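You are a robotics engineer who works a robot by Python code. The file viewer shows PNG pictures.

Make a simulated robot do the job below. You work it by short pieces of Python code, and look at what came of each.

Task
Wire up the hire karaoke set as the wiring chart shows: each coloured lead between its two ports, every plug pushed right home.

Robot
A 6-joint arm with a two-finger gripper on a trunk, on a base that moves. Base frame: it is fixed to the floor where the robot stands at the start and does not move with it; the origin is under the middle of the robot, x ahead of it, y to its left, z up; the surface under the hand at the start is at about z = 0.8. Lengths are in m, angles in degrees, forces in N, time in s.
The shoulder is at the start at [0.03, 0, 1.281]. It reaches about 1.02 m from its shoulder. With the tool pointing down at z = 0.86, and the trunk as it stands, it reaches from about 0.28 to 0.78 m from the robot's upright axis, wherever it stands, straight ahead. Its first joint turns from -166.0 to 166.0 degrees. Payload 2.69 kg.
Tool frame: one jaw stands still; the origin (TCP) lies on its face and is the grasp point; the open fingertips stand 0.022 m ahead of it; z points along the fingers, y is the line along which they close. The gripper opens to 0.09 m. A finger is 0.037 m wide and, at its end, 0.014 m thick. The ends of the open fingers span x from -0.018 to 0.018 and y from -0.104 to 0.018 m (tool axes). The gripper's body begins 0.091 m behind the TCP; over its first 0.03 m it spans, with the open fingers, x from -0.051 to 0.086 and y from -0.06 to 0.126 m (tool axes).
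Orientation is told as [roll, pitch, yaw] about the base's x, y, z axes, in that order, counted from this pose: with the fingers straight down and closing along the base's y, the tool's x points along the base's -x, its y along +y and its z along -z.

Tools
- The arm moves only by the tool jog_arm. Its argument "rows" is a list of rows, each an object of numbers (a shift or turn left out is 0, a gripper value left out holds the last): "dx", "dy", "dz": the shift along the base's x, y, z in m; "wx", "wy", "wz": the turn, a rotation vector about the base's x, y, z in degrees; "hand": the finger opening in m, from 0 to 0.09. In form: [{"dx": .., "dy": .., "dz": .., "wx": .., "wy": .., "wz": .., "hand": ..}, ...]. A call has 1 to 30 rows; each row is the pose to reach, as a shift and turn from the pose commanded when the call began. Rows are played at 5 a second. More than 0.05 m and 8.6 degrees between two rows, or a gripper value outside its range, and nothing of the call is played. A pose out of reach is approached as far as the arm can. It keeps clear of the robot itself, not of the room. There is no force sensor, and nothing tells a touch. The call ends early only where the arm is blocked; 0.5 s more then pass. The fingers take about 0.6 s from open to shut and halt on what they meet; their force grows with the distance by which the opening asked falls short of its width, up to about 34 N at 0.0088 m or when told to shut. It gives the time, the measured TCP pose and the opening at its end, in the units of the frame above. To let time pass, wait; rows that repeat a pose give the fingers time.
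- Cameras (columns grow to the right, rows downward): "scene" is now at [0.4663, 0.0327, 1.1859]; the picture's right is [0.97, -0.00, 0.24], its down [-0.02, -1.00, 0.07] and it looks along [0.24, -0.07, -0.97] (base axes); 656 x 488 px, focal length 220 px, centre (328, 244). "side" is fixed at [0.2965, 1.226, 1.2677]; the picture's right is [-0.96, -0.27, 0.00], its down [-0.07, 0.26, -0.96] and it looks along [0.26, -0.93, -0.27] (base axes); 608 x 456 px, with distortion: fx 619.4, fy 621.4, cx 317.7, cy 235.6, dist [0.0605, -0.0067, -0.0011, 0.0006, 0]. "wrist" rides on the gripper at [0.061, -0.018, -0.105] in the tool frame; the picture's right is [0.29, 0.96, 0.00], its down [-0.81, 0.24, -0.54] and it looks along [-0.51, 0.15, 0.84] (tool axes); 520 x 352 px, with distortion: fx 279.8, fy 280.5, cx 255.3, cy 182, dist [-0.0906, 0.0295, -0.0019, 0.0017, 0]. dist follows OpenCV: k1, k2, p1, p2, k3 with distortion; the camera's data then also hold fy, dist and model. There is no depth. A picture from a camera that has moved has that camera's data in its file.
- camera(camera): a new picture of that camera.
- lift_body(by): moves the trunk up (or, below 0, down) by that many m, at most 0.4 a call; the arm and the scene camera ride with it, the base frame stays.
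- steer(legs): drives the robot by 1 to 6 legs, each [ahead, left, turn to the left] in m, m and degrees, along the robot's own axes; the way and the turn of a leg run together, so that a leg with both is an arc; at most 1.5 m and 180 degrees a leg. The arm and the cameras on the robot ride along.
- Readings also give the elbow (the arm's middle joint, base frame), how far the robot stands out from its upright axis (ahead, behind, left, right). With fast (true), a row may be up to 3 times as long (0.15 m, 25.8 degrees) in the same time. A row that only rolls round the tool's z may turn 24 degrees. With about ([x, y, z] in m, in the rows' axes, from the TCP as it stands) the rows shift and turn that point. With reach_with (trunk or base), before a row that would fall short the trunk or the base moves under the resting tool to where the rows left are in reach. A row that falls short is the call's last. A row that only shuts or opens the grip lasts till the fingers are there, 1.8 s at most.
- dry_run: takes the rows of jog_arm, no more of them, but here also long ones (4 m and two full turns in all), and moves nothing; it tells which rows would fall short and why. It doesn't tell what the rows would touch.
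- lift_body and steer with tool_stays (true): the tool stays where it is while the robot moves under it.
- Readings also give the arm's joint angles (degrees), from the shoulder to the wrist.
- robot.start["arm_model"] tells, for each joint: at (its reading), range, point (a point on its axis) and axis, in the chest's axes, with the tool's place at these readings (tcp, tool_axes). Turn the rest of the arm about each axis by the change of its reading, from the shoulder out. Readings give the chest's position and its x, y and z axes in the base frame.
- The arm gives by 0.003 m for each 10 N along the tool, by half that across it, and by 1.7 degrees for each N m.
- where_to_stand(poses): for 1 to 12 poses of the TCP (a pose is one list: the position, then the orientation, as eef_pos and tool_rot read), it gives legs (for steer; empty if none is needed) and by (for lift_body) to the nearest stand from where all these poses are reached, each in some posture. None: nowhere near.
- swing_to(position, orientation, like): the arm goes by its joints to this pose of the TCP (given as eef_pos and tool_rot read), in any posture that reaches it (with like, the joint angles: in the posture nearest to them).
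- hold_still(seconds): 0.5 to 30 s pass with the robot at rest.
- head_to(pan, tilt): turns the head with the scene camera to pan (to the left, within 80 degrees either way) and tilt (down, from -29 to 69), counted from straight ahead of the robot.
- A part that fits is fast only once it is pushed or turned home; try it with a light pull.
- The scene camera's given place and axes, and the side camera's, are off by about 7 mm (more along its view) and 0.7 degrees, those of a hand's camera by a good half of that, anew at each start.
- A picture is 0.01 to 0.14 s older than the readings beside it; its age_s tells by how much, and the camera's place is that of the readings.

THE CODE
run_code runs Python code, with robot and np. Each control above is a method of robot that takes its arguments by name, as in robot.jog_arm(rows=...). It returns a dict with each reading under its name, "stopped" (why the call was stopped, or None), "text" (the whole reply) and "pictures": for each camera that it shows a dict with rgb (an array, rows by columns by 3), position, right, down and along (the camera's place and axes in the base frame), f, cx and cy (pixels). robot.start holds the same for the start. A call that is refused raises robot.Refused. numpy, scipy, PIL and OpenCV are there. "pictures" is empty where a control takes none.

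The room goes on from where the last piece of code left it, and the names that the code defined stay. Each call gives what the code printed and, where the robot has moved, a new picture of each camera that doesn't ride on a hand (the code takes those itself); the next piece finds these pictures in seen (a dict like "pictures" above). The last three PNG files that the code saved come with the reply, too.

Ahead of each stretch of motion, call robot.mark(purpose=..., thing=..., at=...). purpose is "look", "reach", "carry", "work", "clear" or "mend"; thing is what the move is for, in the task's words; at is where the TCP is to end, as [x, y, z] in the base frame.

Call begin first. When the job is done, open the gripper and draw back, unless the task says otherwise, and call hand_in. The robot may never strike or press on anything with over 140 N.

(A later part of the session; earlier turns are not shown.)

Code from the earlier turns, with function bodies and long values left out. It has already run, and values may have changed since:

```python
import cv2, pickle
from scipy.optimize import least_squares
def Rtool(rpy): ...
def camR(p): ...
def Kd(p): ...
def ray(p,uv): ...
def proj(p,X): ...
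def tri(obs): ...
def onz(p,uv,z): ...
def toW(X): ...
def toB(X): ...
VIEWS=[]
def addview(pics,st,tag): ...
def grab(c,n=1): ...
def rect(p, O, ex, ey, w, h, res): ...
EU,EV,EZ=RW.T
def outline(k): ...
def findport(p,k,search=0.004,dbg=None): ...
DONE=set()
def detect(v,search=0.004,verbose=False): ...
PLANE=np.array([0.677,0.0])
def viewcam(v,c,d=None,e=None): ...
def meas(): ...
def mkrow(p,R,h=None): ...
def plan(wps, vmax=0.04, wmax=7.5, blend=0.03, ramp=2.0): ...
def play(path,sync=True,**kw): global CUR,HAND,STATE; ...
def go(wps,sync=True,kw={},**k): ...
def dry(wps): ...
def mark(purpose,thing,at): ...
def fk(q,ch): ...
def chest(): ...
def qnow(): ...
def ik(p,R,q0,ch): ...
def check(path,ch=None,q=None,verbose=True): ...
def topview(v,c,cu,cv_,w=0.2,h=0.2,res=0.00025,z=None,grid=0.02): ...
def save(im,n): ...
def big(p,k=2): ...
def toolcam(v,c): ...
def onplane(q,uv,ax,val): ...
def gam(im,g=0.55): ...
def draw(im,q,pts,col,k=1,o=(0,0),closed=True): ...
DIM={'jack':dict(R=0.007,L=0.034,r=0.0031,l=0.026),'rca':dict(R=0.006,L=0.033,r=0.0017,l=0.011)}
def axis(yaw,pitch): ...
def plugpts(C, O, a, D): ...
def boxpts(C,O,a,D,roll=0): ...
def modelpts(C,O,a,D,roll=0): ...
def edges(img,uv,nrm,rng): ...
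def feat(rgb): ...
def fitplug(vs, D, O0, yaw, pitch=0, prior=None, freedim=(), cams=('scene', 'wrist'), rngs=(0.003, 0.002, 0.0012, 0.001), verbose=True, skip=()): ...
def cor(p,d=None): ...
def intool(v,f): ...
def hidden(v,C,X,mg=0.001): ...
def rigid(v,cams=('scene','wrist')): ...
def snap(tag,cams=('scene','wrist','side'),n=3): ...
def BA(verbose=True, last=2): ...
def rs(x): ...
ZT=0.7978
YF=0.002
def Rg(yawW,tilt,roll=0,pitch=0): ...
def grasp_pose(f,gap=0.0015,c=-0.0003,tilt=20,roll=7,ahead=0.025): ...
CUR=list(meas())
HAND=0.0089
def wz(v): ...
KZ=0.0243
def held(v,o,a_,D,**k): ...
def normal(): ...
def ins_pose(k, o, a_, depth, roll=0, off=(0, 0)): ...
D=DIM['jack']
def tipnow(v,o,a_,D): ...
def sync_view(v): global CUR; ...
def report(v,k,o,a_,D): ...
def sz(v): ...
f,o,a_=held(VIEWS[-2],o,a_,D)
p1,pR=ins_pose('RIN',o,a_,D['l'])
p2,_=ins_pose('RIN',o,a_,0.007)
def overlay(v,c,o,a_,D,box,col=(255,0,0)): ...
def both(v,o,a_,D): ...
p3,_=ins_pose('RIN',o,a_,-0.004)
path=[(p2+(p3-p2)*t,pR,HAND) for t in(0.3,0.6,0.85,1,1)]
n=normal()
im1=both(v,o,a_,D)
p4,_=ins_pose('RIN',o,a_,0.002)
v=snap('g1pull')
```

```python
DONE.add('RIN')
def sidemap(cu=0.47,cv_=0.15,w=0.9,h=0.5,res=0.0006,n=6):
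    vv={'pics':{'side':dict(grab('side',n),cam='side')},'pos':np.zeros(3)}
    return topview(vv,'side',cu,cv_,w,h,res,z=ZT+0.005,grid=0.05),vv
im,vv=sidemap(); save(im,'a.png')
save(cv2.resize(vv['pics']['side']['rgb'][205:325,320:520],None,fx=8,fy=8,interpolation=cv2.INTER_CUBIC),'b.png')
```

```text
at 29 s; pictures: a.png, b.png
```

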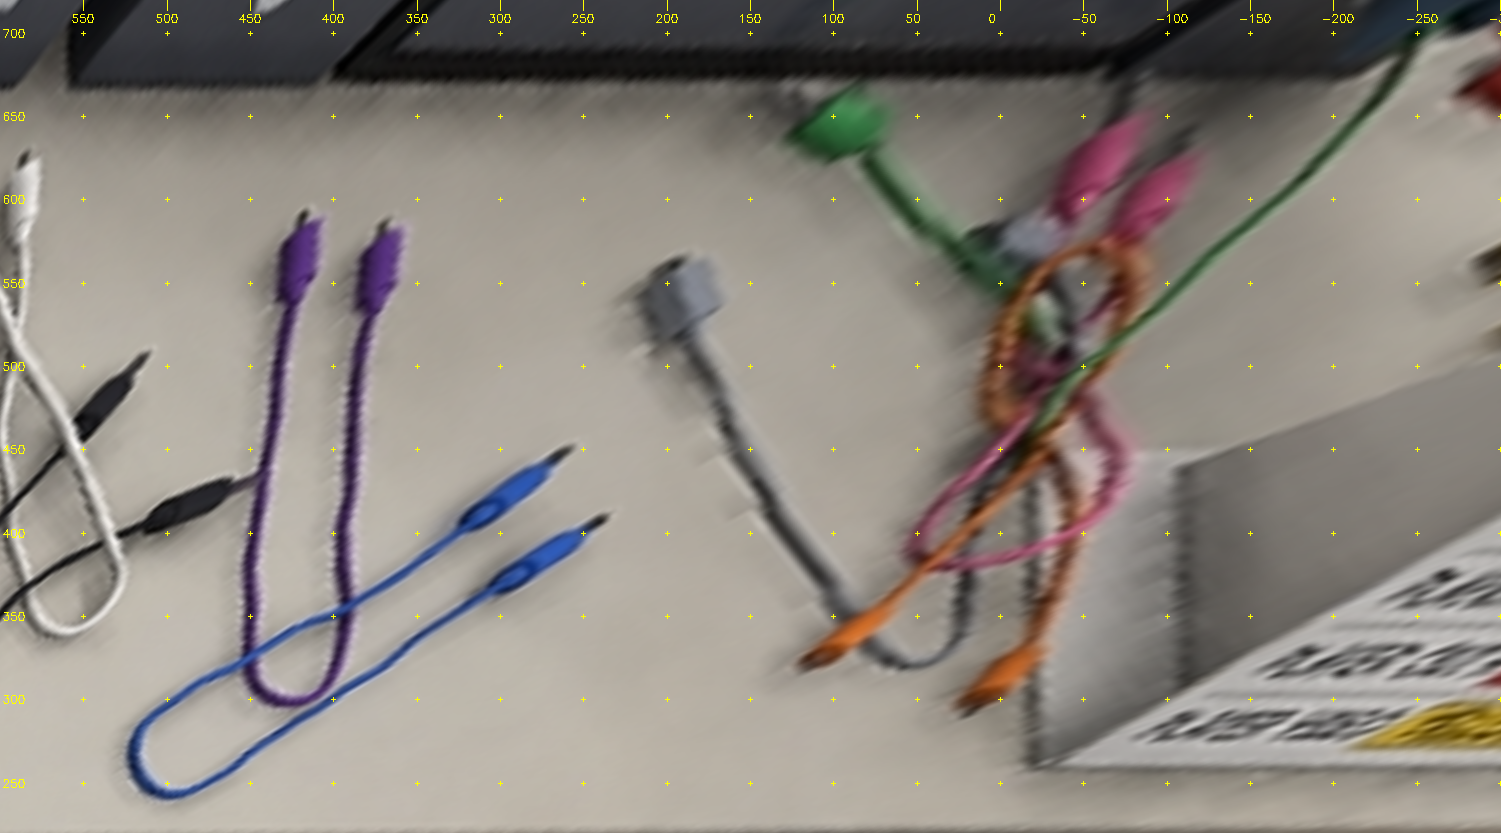

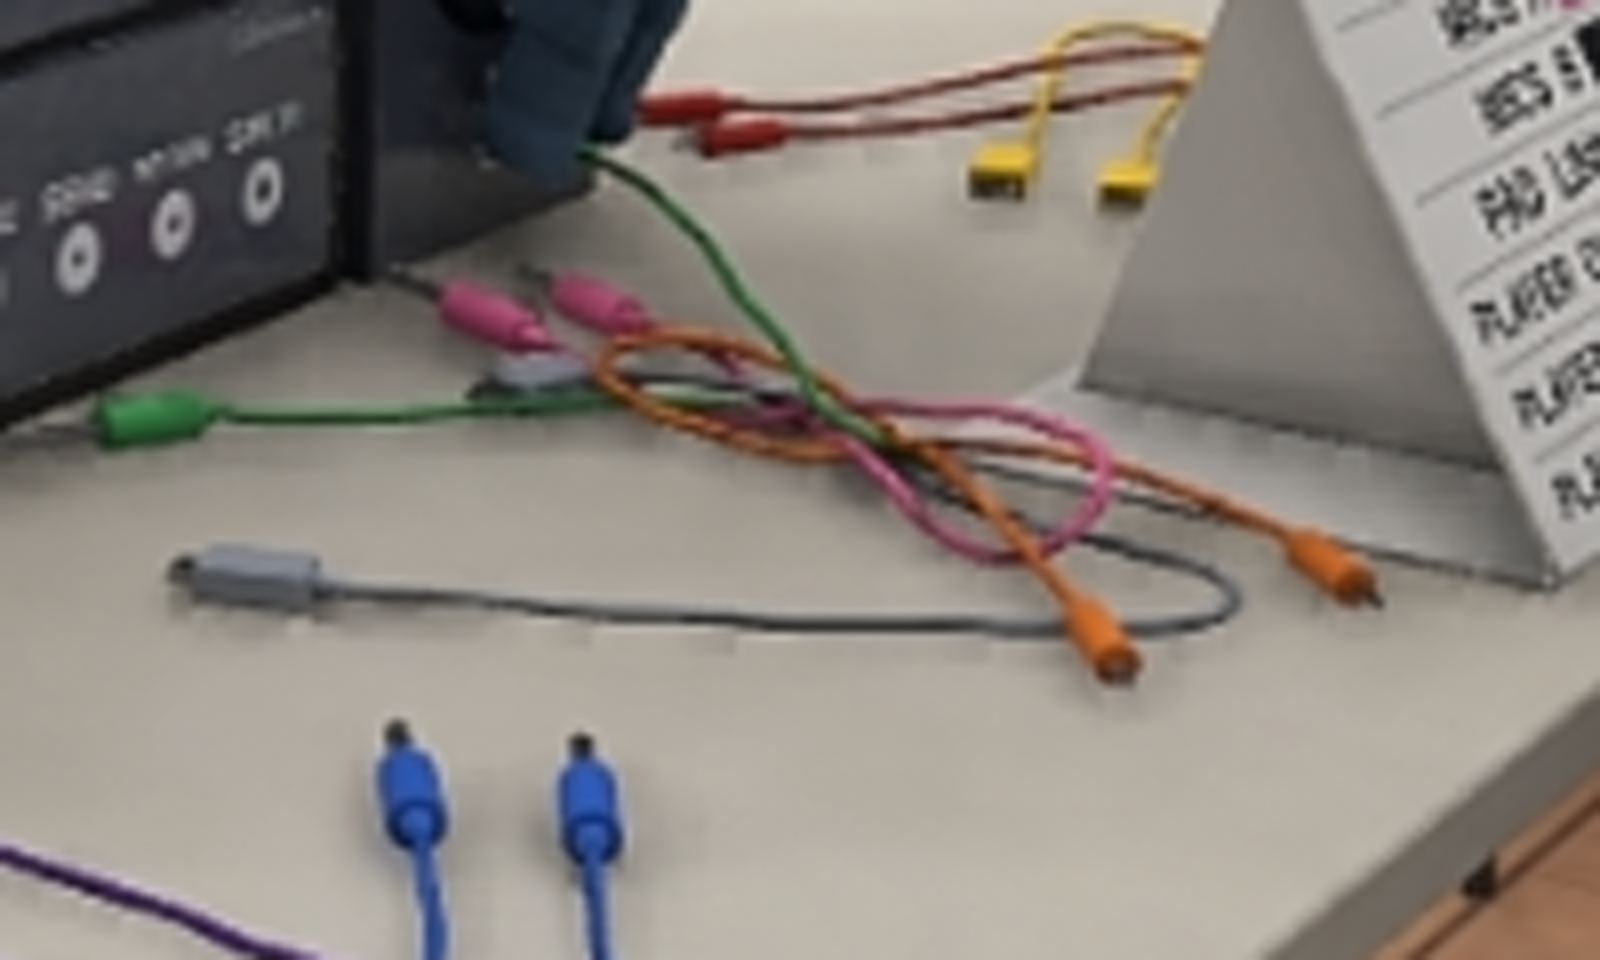

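```python
def release(wps,open_=0.026,**k):
    # open, ease the fixed finger off the plug, draw back along the fingers and go on
    global CUR,HAND
    p0,Rr=CUR; y=Rr[:,1]; z=Rr[:,2]; p1=p0+y*0.002
    pre=[(p0,Rr,open_),(p1,Rr,open_)]
    c0,h0=list(CUR),HAND; CUR=[p1,Rr]; HAND=open_
    path=pre+plan([(p1-z*0.05-EU*0.008,Rr)]+wps,**k); CUR,HAND=c0,h0
    return path
hp=toB([0.545,0.045,0.945]); hR=Rg(25,22,0)
path=release([(toB([0.58,-0.1,0.94]),Rg(8,20)),(hp,hR)],blend=0.02); ok,_=check(path)
mark("clear","green lead's first plug",hp)
if ok:
    play(path)
    v=snap('g2hover'); detect(v,0.003); BA()
    save(topview(v,'scene',0.54,0.02,0.36,0.3,0.00028),'a.png'); save(big(v['pics']['wrist']),'w.png')
```

```text
OK rows 11 err 0.0000 min [ 22.  12.  98.  12.  30. -38.] max [ 38.  34. 117.  17.  35. -28.] step [4. 5. 4. 1. 2. 2.]
t 31.8 W [0.5451 0.0459 0.945 ] err mm [0.1 0.9 0. ] deg [-0.2 -0.1 -0.1] width 0.0261 j [22.1, 11.3, 0.0, 117.7, 17.6, 32.0, -38.9]
scene mm [-3.  -7.6  7.4] +- [0.4 0.3 0.5] deg [-0.62  0.22 -0.16] intr [ 0.05 -0.07 -0.47  0.01 -0.03]
wrist mm [4.5 2.4 2.6] +- [0.4 0.3 0.5] deg [ 0.05  0.32 -0.31] intr [ 0.16  0.06 -0.31  0.06 -0.03]
plane [ 0.6769 -0.0073] MIC1 [0.6767 0.1888 0.8451] +- [0.52 0.25 0.3 ]
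  g2hover scene 11 rms 0.54 e [-0.24 -0.41  0.33] [-0.   -0.01  0.04]
  g2hover wrist 4 rms 1.27 e [-0.24 -0.41  0.33] [-0.   -0.01  0.04]
at 32 s; pictures: scene, side, a.png, w.png
```

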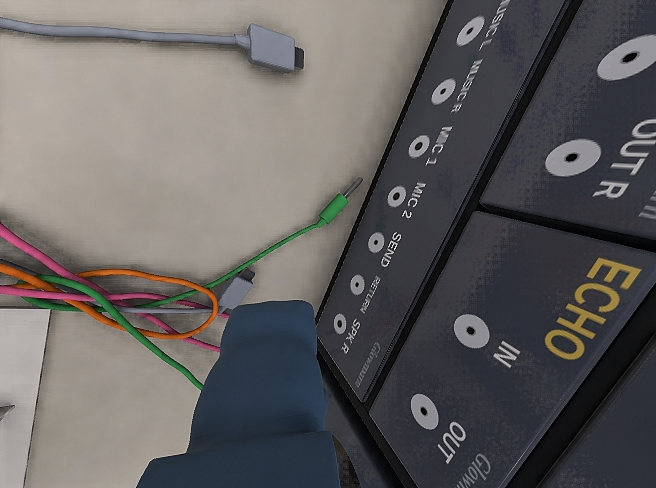

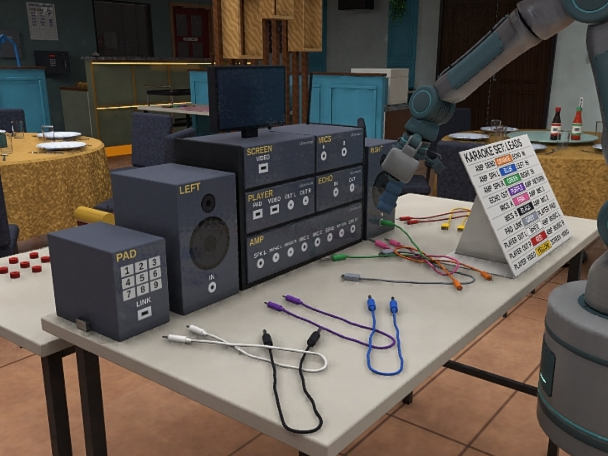

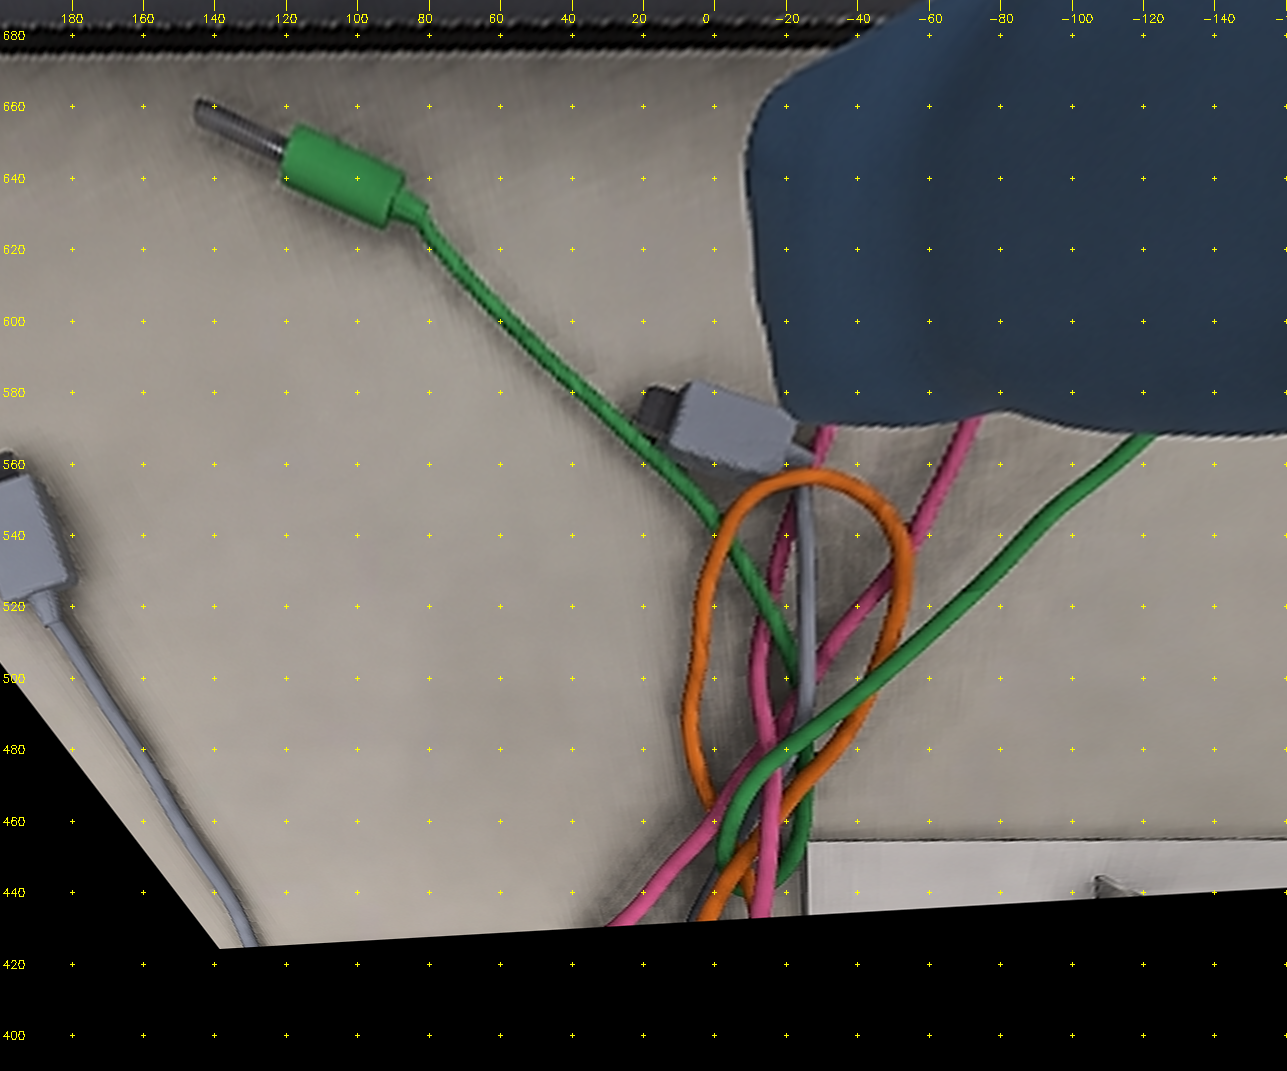

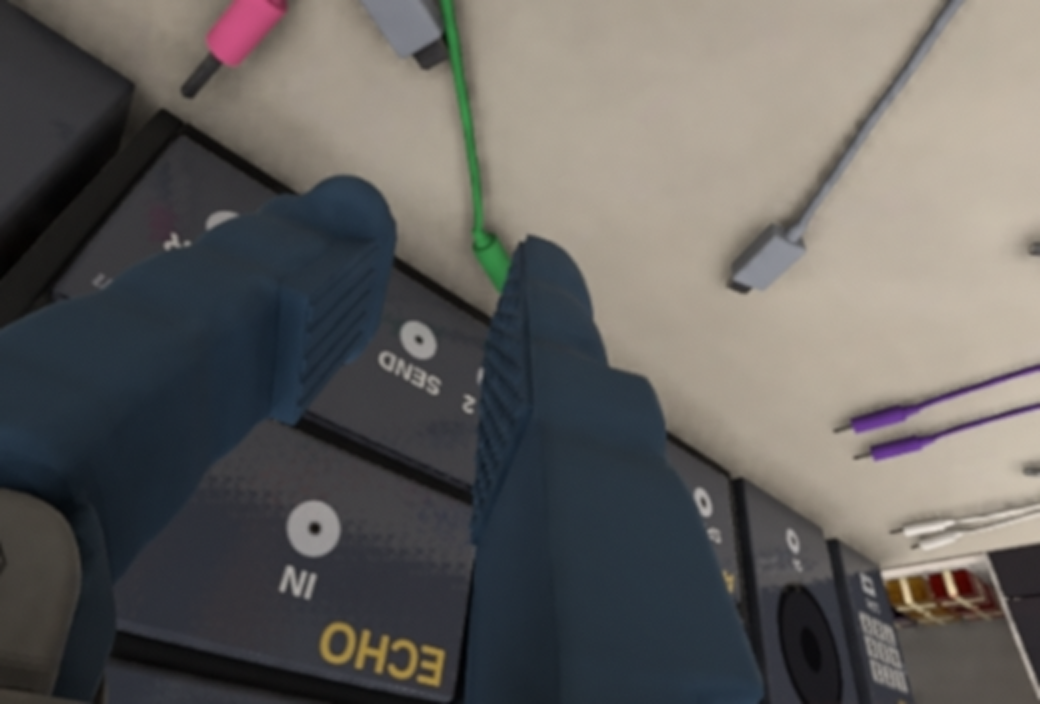

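```python
ps=grab('scene',8); save(gam(cv2.resize(ps['rgb'][245:365,0:260],None,fx=6,fy=6,interpolation=cv2.INTER_CUBIC),0.8),'a.png')
ps=grab('side',16); save(gam(cv2.resize(ps['rgb'][210:295,360:500],None,fx=11,fy=11,interpolation=cv2.INTER_CUBIC),0.8),'b.png')
save(cv2.resize(VIEWS[1]['pics']['scene']['rgb'][45:215,230:410],None,fx=7,fy=7,interpolation=cv2.INTER_CUBIC),'c.png')
```

```text
at 32 s; pictures: a.png, b.png, c.png
```

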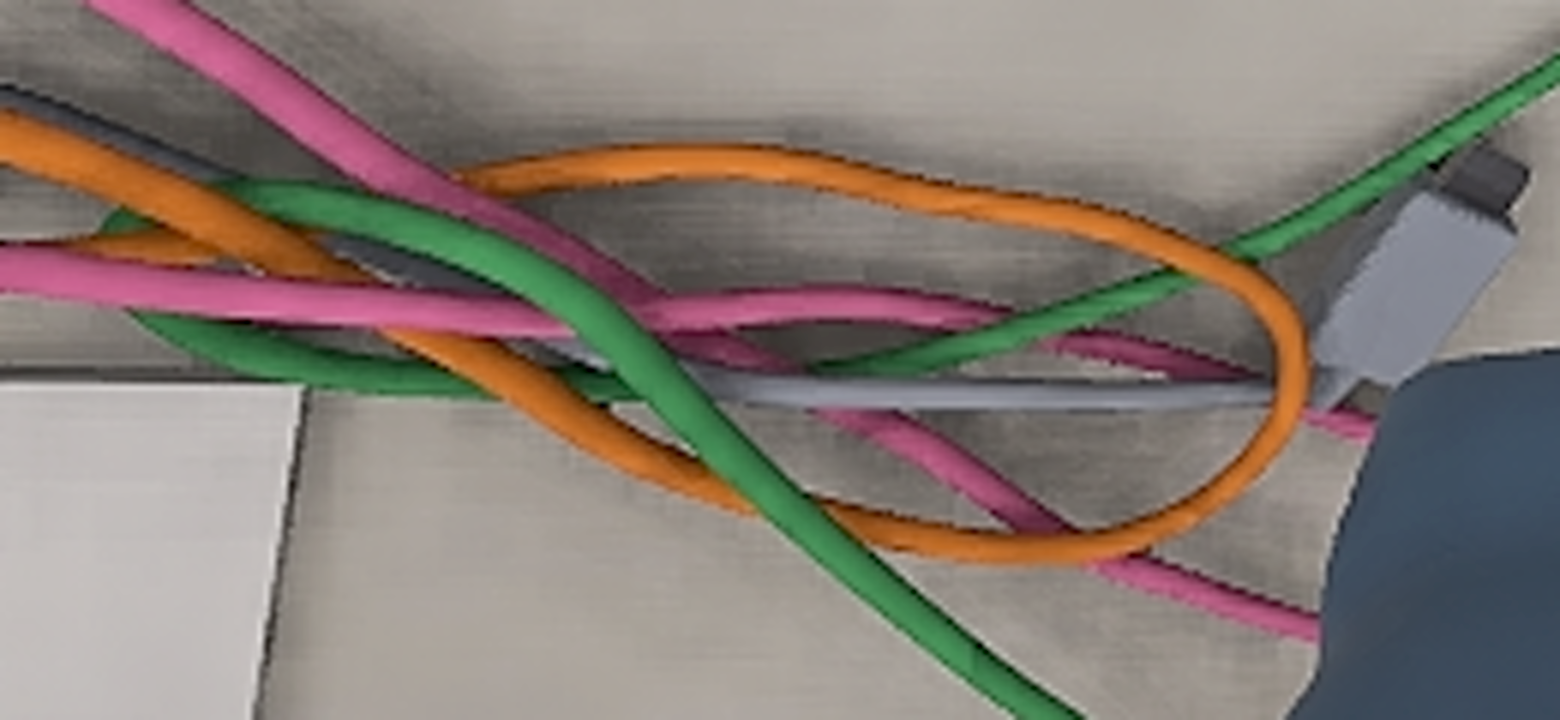

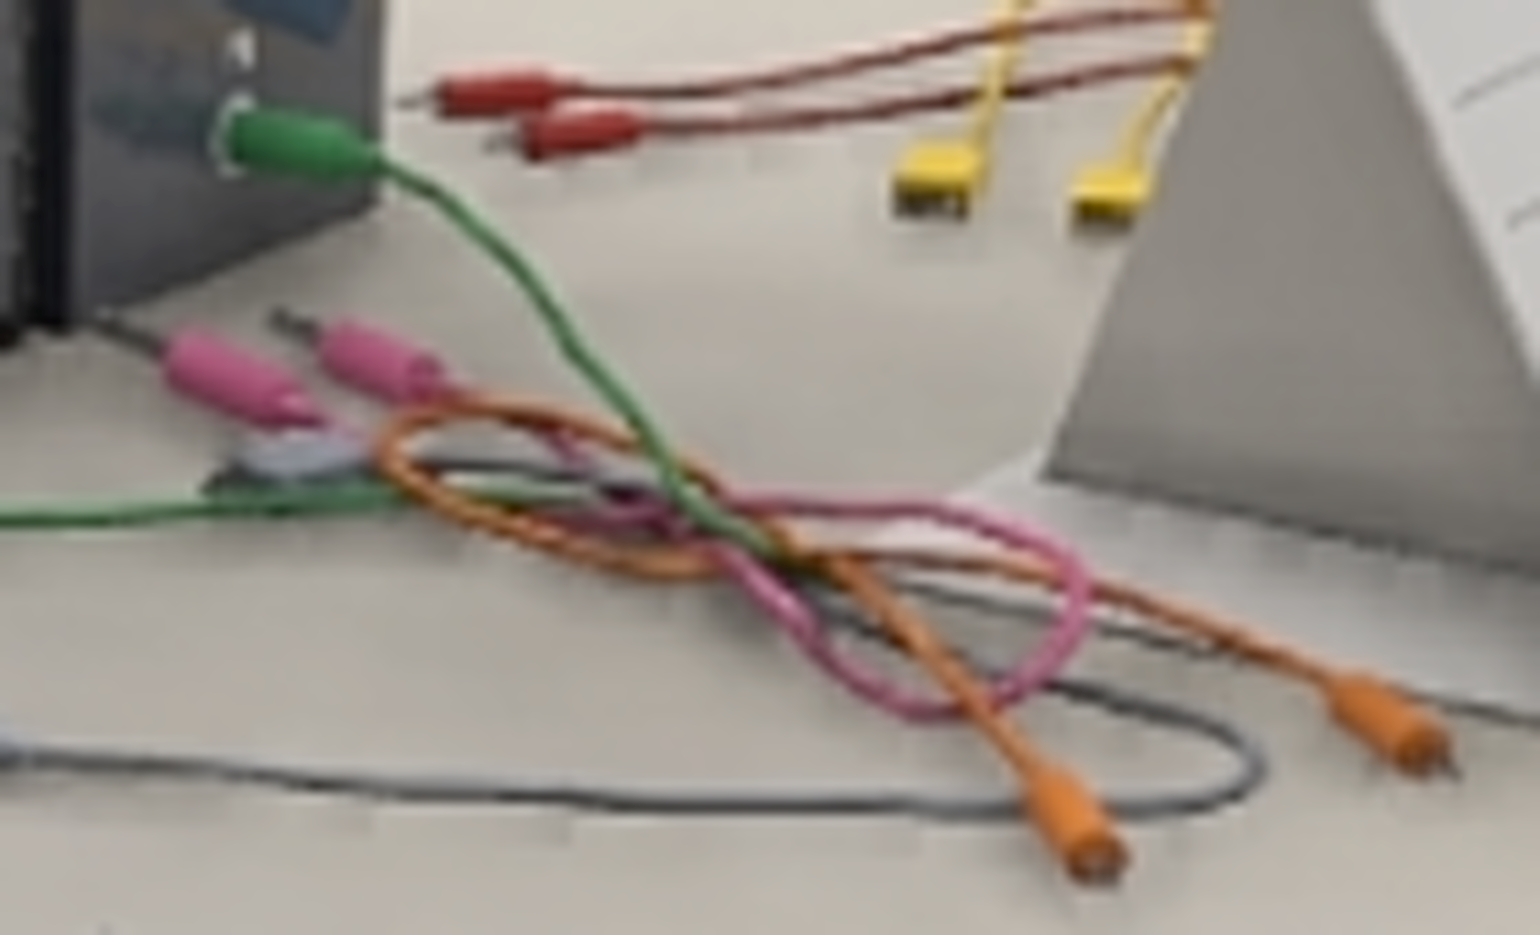

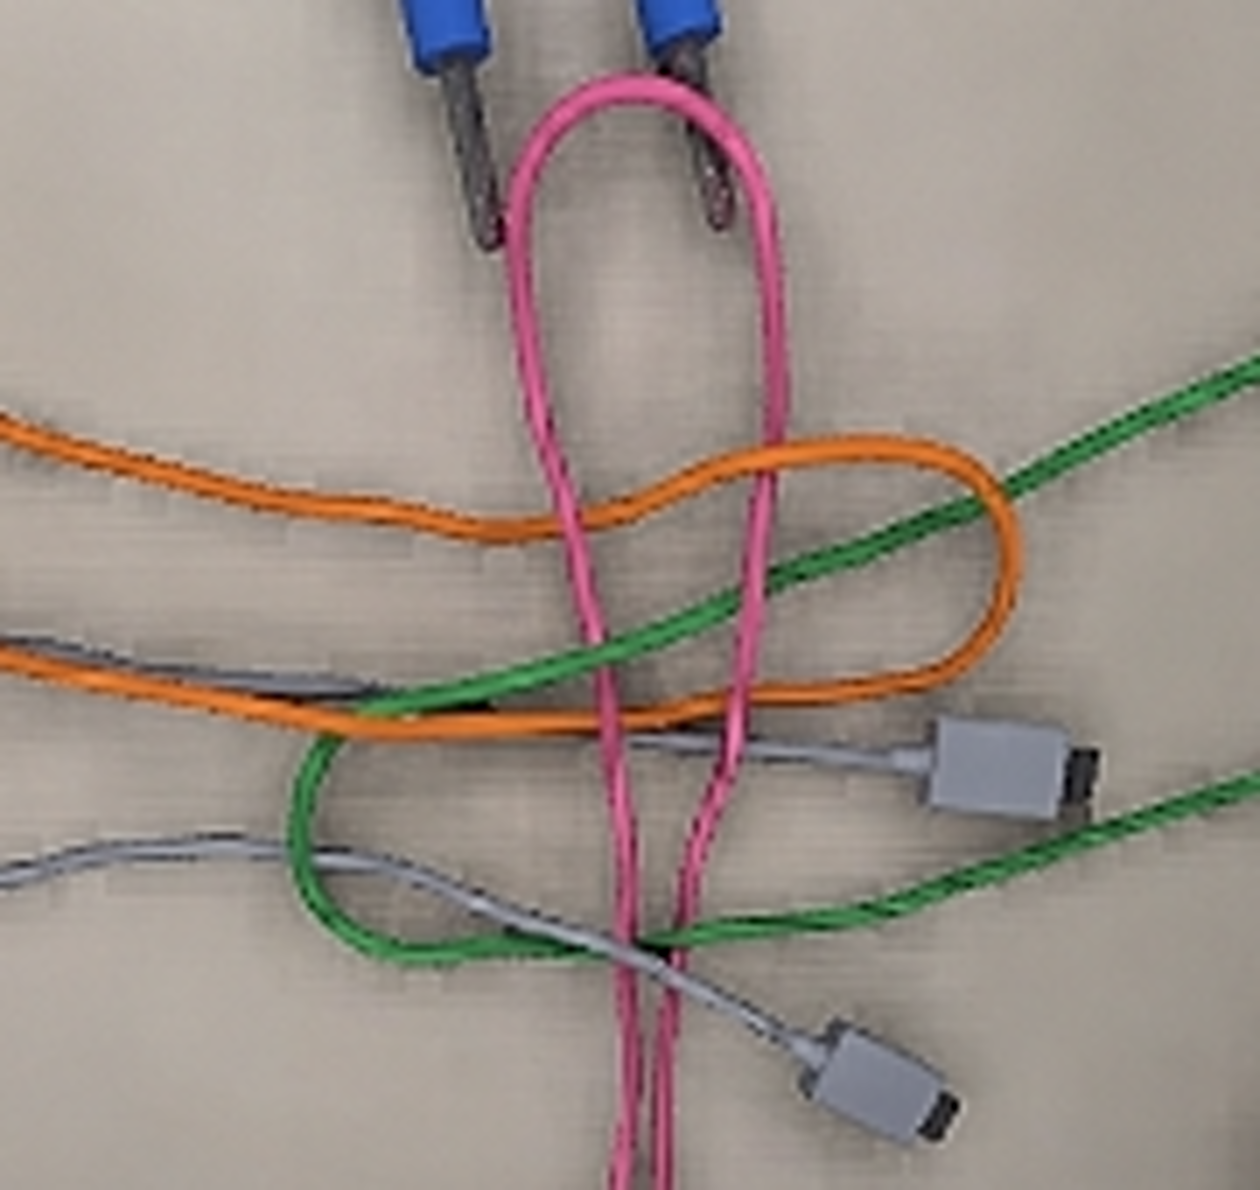

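```python
def flat(D): 
    hh=(D['H']/2 if 'W' in D else D['R'])
    return lambda x:[(x[2]-(ZT+hh)*1e3)/0.3,x[4]/0.7]
def grasp_pose(f,gap=0.0015,c=-0.001,tilt=20,roll=7,margin=0.002,dyaw=0):
    D=f['D']; hw=D['W']/2 if 'W' in D else D['R']; hh=D['H']/2 if 'W' in D else D['R']; t=np.radians(tilt)
    ahead=max(0.0167*np.cos(t)+KZ*np.sin(t),0.012*np.cos(t)+0.007*np.sin(t)+0.0097)+margin
    R=Rg(f['yaw']+dyaw,tilt,roll); a=axis(f['yaw']+dyaw,0); s0=0.012 if dyaw<=0 else D['L']
    O=toB(f['O'])-axis(f['yaw'],0)*s0+a*s0; O[2]=ZT+hh
    A=np.array([a,R[:,1],EZ]); b=np.array([a@O-ahead,R[:,1]@O-(YF-hw-gap),ZT+c-(R@[0.0167,YF,KZ])[2]])
    return np.linalg.solve(A,b),R
def boxc(x,y,z): return np.array([[a,b,c] for a in x for b in y for c in z])
def gpts(w):
    yn=-w-0.0095
    return np.r_[boxc([-.017,.017],[.002,.017],[KZ]),boxc([-.019,.019],[.002,.036],[-.03,-.09]),boxc([-.0185,.0185],[yn-.009],[.008]),boxc([-.016,.016],[yn-.02],[-.02]),boxc([-.016,.016],[-.062],[-.06]),
        boxc([-.051,.04],[-.06,.04],[-.091,-.125]),boxc([-.05,.03],[.05,.126],[-.075,-.14]),boxc([.05,.086],[-.04,.005],[-.095,-.135]),boxc([-.045,.045],[-.05,.05],[-.2,-.28])]
def clear(p,R,w):
    X=toW(gpts(w)@R.T+p); m=X[:,2]<1.105; pu=PLANE[0]+PLANE[1]*(X[:,1]-0.17)
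    # chart: wedge u .26-.455, v -.335..-.025, up to 1.065
    zc=0.8+0.265*np.clip((X[:,0]-0.26)/0.152,0,1); dch=np.max([0.26-X[:,0],X[:,0]-0.455,X[:,1]+0.025,-0.335-X[:,1],X[:,2]-zc],0)
    return round((pu-X[:,0])[m].min()*1e3) if m.any() else 999,round(dch.min()*1e3)
def pclear(path):
    c=np.array([clear(*r_) for r_ in path]); print('  clear of panel, chart (mm)',c.min(0),'at rows',c.argmin(0),'of',len(path)); return c.min(0)
D=DIM['jack']; f=fitplug(v,D,[0.648,0.118,0.805],63,prior=flat(D),cams=('scene',)); save(f['im'],'a.png')
for tl,dy,ro in[(35,-10,2),(35,-10,0),(30,-10,0),(35,-12,3)]:
    gp,gR=grasp_pose(f,gap=0.001,tilt=tl,roll=ro,dyaw=dy); print(tl,dy,ro,toW(gp),clear(gp,gR,0.021))
gp,gR=grasp_pose(f,gap=0.001,tilt=35,roll=1,dyaw=-11)
path=plan([(gp+EZ*0.06-EU*0.015,gR,0.021),(gp+EZ*0.022,gR)],vmax=0.03); ok,_=check(path); pclear(path)
mark("reach","green lead's second plug",gp)
if ok:
    play(path); v=snap('g2pre'); detect(v,0.003); BA(False)
    f=fitplug(v,D,f['O'],f['yaw'],prior=flat(D)); save(np.hstack([f['im'],wz(v)]),'a.png')
```

```text
plug [646.33 118.4  805.17  65.18   0.3    0.  ] sd [0.24 0.12 0.29 0.38 0.52 0.01] n [56] inl 56 / 56
35 -10 2 [0.6267 0.0962 0.8262] (5, 24)
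35 -10 0 [0.6261 0.0966 0.8263] (8, 17)
30 -10 0 [0.6267 0.0974 0.8262] (3, 28)
35 -12 3 [0.6266 0.0965 0.8261] (5, 22)
OK rows 8 err 0.0000 min [  22.   11.  107.   18.   31. -105.] max [ 24.  32. 118.  58.  36. -39.] step [ 1.  4.  2.  9.  2. 15.]
  clear of panel, chart (mm) [ 8 -6] at rows [7 0] of 8
t 33.7 W [0.6278 0.0969 0.8479] err mm [ 1.6  0.3 -0.3] deg [0.1 0.3 0.1] width 0.0207 j [24.6, 32.1, 0.0, 107.7, 58.5, 35.3, -104.8]
plug [646.47 118.5  804.74  65.06   0.12   0.  ] sd [0.07 0.07 0.08 0.13 0.21 0.01] n [42, 54] inl 82 / 96
at 34 s; pictures: scene, side, a.png
```

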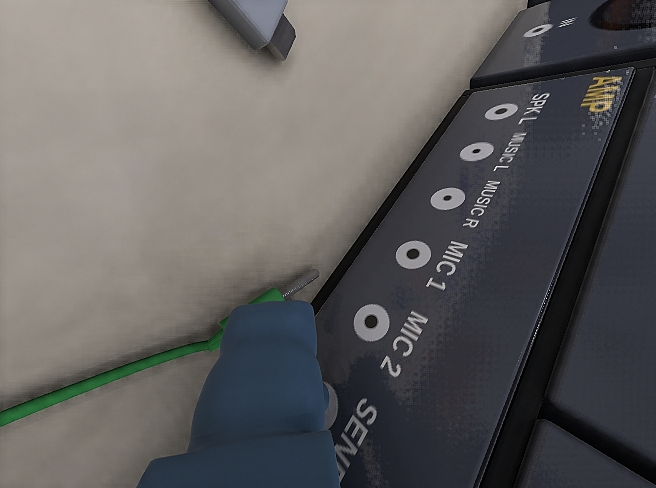

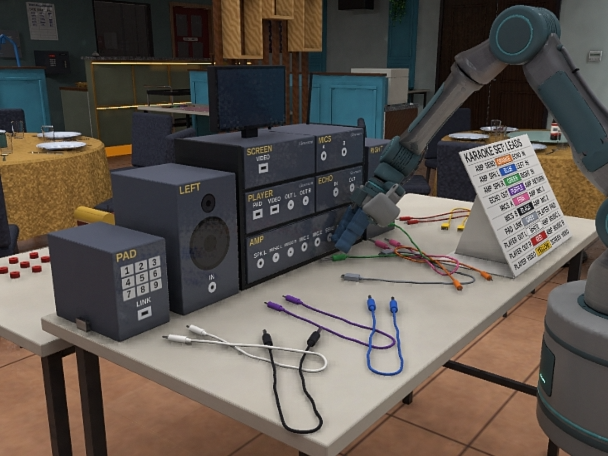

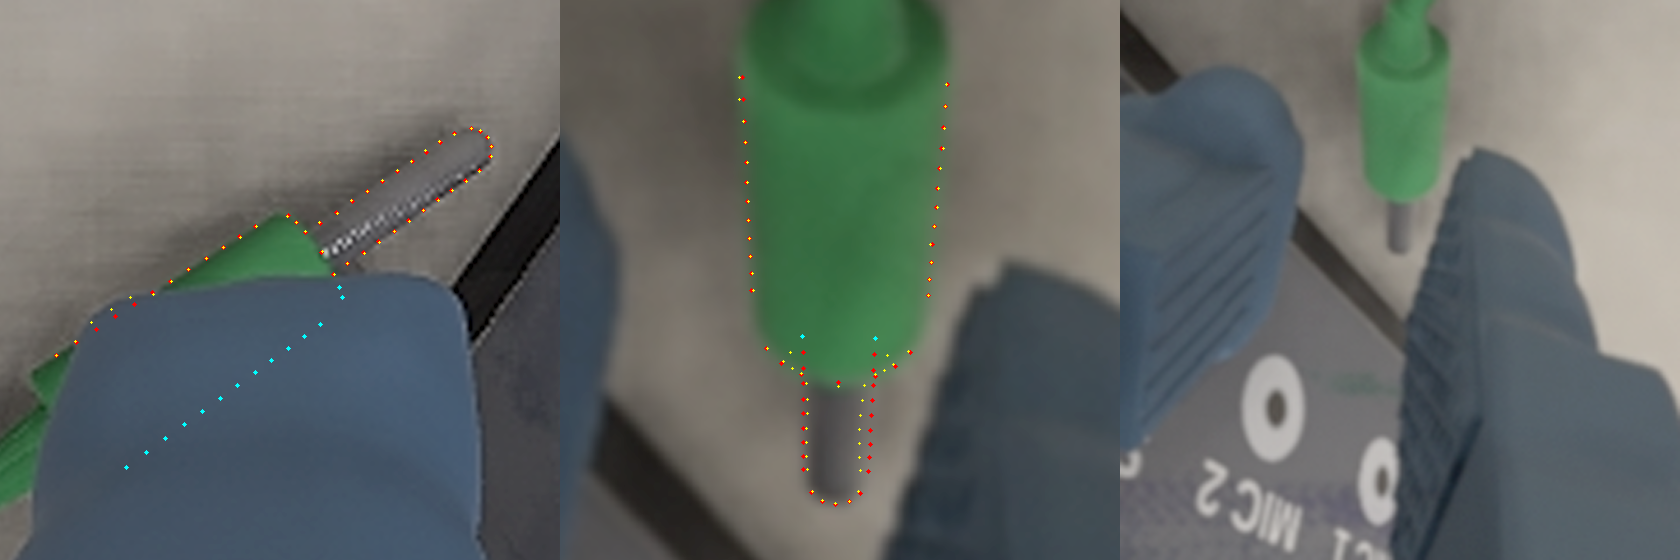

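```python
REF=VIEWS[2]['pics']['side']['rgb']
def chartshift():
    a=cv2.cvtColor(REF[150:270,470:560],cv2.COLOR_RGB2GRAY).astype(np.float32); b=cv2.cvtColor(grab('side',3)['rgb'][150:270,470:560],cv2.COLOR_RGB2GRAY).astype(np.float32)
    print('chart shift px',np.round(cv2.phaseCorrelate(a,b,cv2.createHanningWindow(a.shape[::-1],cv2.CV_32F))[0],2))
chartshift()
def take(v,f,open_=0.018,**k):
    sync_view(v); gp,gR=grasp_pose(f,**k)
    path=plan([(gp,gR,open_)],vmax=0.012); path+=[(gp,gR,open_),(gp,gR,0.0),(gp,gR,0.0)]
    play(path,sync=False)
    v=snap('closed'); D=f['D']; hw=D['W']/2 if 'W' in D else D['R']; t=np.radians(k.get('tilt',20))
    o,a_=intool(v,f); o[1]=YF-hw-0.001; a_[1]=-0.03 if 'W' not in D else 0; a_/=np.linalg.norm(a_)
    f2,o,a_=held(v,o,a_,D); return v,f2,o,a_
v,f2,o,a_=take(v,f,open_=0.021,gap=0.001,tilt=35,roll=1,dyaw=-11)
save(np.hstack([f2['im'],wz(v)]),'a.png')
```

```text
chart shift px [0. 0.]
t 35.8 W [0.6253 0.0965 0.8262] err mm [-1.  -0.3 -0. ] deg [-0.1  0.   0.3] width 0.0 j [24.6, 33.9, 0.0, 108.7, 62.1, 33.6, -109.2]
plug [642.96 119.46 803.86  38.53   2.59   0.  ] sd [4.47 0.21 3.67 0.91 2.43 0.01] n [22, 0] inl 9 / 22
 in tool [-10.6  -1.3  35.5] tilt 32.0 yaw -15.7 tip [-35.1  -9.4  50.7] rear [15.1  7.2 19.4]
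at 36 s; pictures: scene, side, a.png
```

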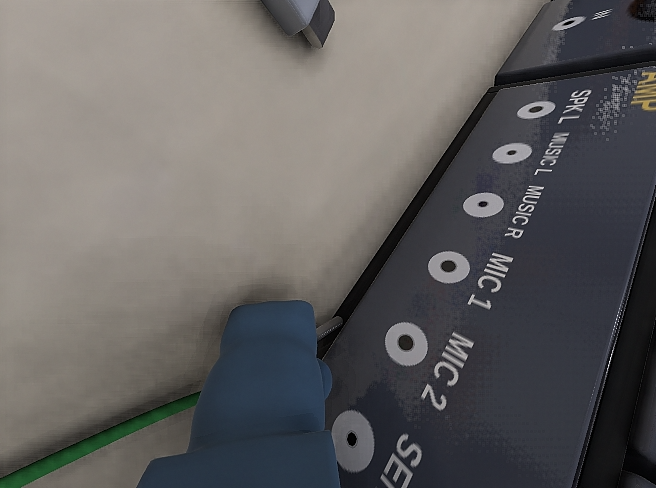

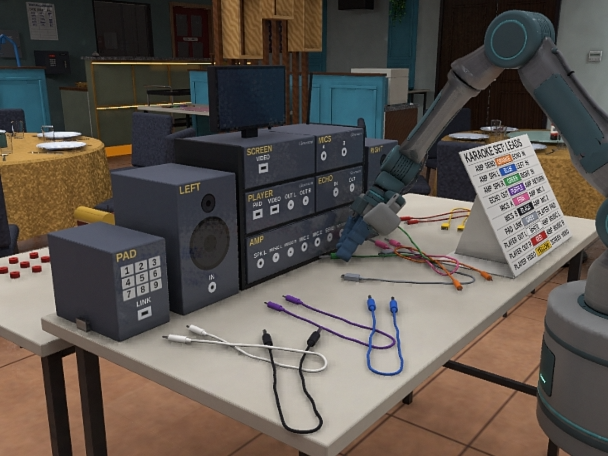

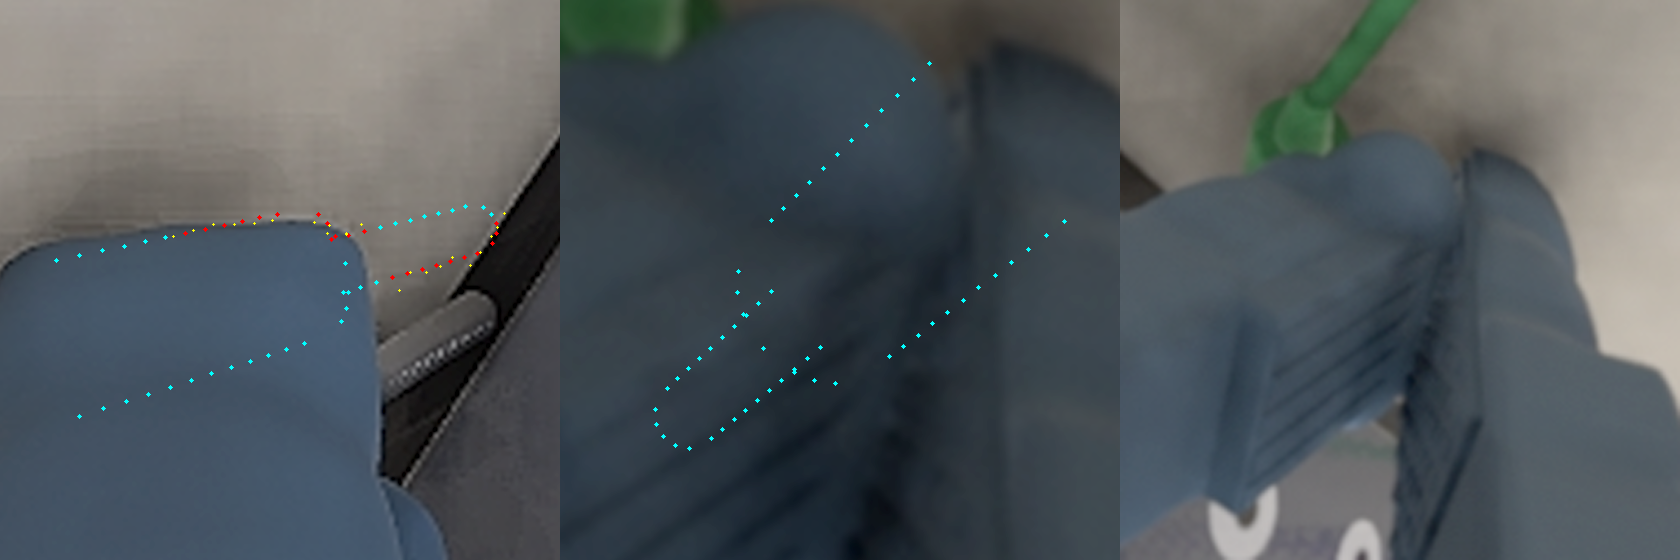

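```python
def onzW(v,c,uv,z): return toW(onz(viewcam(v,c),uv,z))
print('tip',onzW(v,'scene',[(340,320)],0.805),'pin',onzW(v,'scene',[(320,332)],0.805))
k=180/560
print('rear',onzW(v,'wrist',[(150+(1302-1120)*k,70+138*k)],0.805),'relief end',onzW(v,'wrist',[(150+(1322-1120)*k,70+98*k)],0.805))
save(np.hstack([topview(v,c,0.61,0.07,0.16,0.16,0.0002,z=0.802) for c in('scene','wrist')]),'a.png')
# near end of the round bar at several openings
ims=[]
for vv in [VIEWS[2],VIEWS[3],VIEWS[4]]+[w_ for w_ in VIEWS if w_['tag'] in('g2hover','g2pre','g1down2','g1lift','closed')]:
    q=toolcam(vv,'wrist'); im=gam(rect(q,[0.0137,-0.05 if vv['width']<0.08 else -0.1,0.005],np.array([0,1.,0]),np.array([0,0,-1.]),0.11,0.07,0.00028),0.5); im=np.ascontiguousarray(im); H,W=im.shape[:2]
    y0=-0.05 if vv['width']<0.08 else -0.1
    for yy in np.arange(-0.15,0.011,0.01):
        for zz in(-0.01,0,0.01,0.02): cv2.drawMarker(im,(int(W//2+(yy-y0)/0.00028),int(H//2-(zz-0.005)/0.00028)),(255,255,0) if abs(zz)>1e-6 else (255,0,0),0,4,1)
        cv2.putText(im,'%d'%round(yy*1e3),(int(W//2+(yy-y0)/0.00028)-12,H-5),0,0.33,(255,255,0))
    cv2.putText(im,str(vv['width']),(5,20),0,0.6,(255,0,0)); ims.append(im)
save(np.vstack([np.hstack(ims[:4]),np.hstack(ims[4:8])]),'b.png')
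```

```text
tip [[0.6784 0.129  0.805 ]] pin [[0.6672 0.1164 0.805 ]]
rear [[0.6398 0.0818 0.805 ]] relief end [[0.6325 0.0746 0.805 ]]
at 36 s; pictures: a.png, b.png
```

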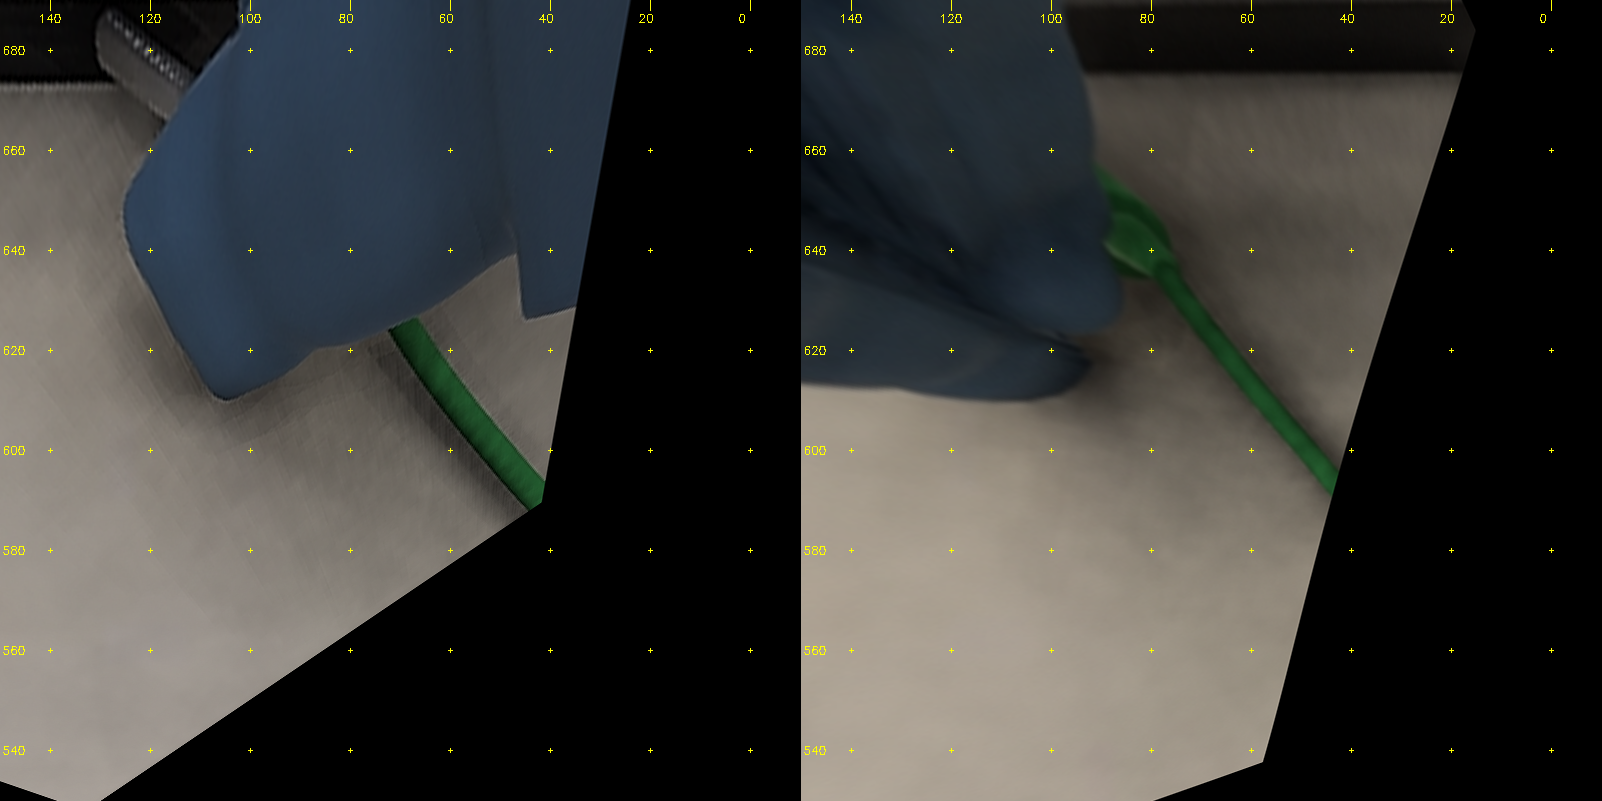

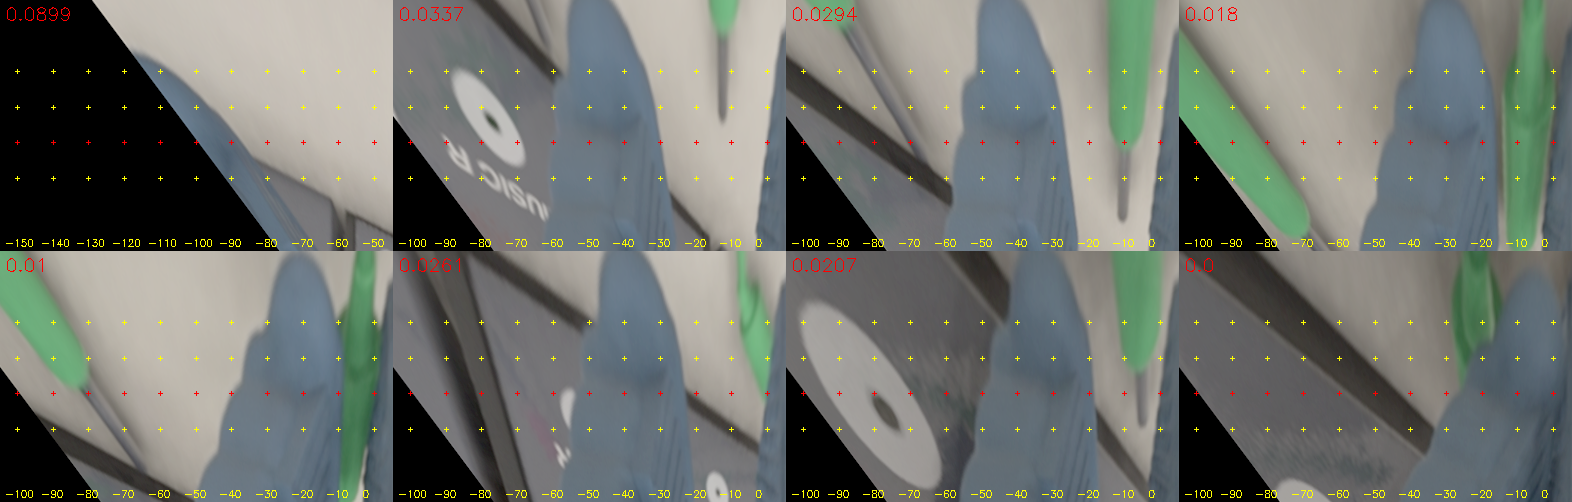

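```python
NO=[]
for vv in [VIEWS[3],VIEWS[4]]+[w_ for w_ in VIEWS if w_['tag'] in('g2hover','g2pre','g1down2','g1lift','closed','g1closed')]:
    q=toolcam(vv,'wrist'); img=feat(vv['pics']['wrist']['rgb']); w=vv['width']; x=np.array([-w*1e3-9.3,6.4+(w-0.009)*150])
    def pts(x):
        c=np.array([13.7,x[0],x[1]])*1e-3; d=c-q['position']; d/=np.linalg.norm(d); e1=np.array([0,1.,0]); e1-=d*(e1@d); e1/=np.linalg.norm(e1); e2=np.cross(e1,d); e2*=np.sign(e2[0])
        th=np.radians(np.linspace(35,135,15)); E=np.outer(np.cos(th),e1)+np.outer(np.sin(th),e2); return proj(q,c+0.00975*E),proj(q,c)[0]
    for rg in(5,3,2):
        uv,c0=pts(x); nr=(uv-c0)/np.linalg.norm(uv-c0,axis=1,keepdims=True); off,st=edges(img,uv,nr,rg); t=uv+nr*off[:,None]
        sol=least_squares(lambda x:((pts(x)[0]-t)*nr).sum(1),x,loss='soft_l1',f_scale=0.5); x=sol.x
    NO.append((w*1e3,*x)); print(vv['tag'],w,x.round(1),np.abs(sol.fun).mean().round(2))
NO=np.array(NO); py=np.polyfit(NO[:,0],NO[:,1],1); pz=np.polyfit(NO[:,0],NO[:,2],2); print(py,pz)
```

```text
g1hover 0.0337 [-43.2  12.5] 0.08
g1pre 0.0294 [-39.3  12.4] 0.08
g1closed 0.0089 [-18.9   8.6] 0.16
g1down2 0.018 [-28.  11.] 0.15
g1lift 0.01 [-19.9   8.8] 0.12
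g2hover 0.0261 [-35.6  11.9] 0.09
g2pre 0.0207 [-30.6  11.2] 0.14
closed 0.0 [-7.4  4.2] 0.23
[-1.0393 -8.7959] [-0.0082  0.5101  4.3983]
at 36 s; pictures: none, as the robot has not moved
```

```python
def byK(W,R,K): return toB(W)-R@np.array(K)
KO=[0.0167,0.016,KZ]
sync_view(v)
Rs0=Rg(0,25,0)
wps=[(CUR[0]+EZ*0.03-EU*0.006,CUR[1]),(byK([0.632,0.066,ZT+0.032],Rs0,KO),Rs0),(byK([0.640,0.066,ZT+0.018],Rs0,KO),Rs0),(byK([0.640,0.066,ZT+0.0008],Rs0,KO),Rs0)]
path=plan(wps,vmax=0.02,blend=0.008); ok,_=check(path); c=pclear(path)
mark("mend","green lead's second plug: sweep it out from the amp",byK([0.605,0.125,ZT+0.001],Rs0,KO))
if ok and c.min()>1:
    play(path+[path[-1]]); v=snap('sweep0')
    save(np.hstack([topview(v,c,0.61,0.07,0.16,0.16,0.0002,z=0.802) for c in('scene','wrist')]),'a.png')
    print(toW(v['pos']+v['R']@KO))
```

```text
OK rows 13 err 0.0000 min [  17.   27.  108.   -7.   15. -109.] max [ 25.  34. 112.  62.  35.  11.] step [ 1.  2.  1. 15.  4. 22.]
  clear of panel, chart (mm) [7 6] at rows [11  2] of 13
t 39.0 W [0.646  0.0484 0.8271] err mm [ 1.2 -1.6 -0.6] deg [-0.3 -0.2 -0. ] width 0.0 j [17.2, 31.6, 0.0, 108.8, -8.5, 14.4, 12.1]
[0.6415 0.0648 0.7981]
at 39 s; pictures: scene, side, a.png
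```

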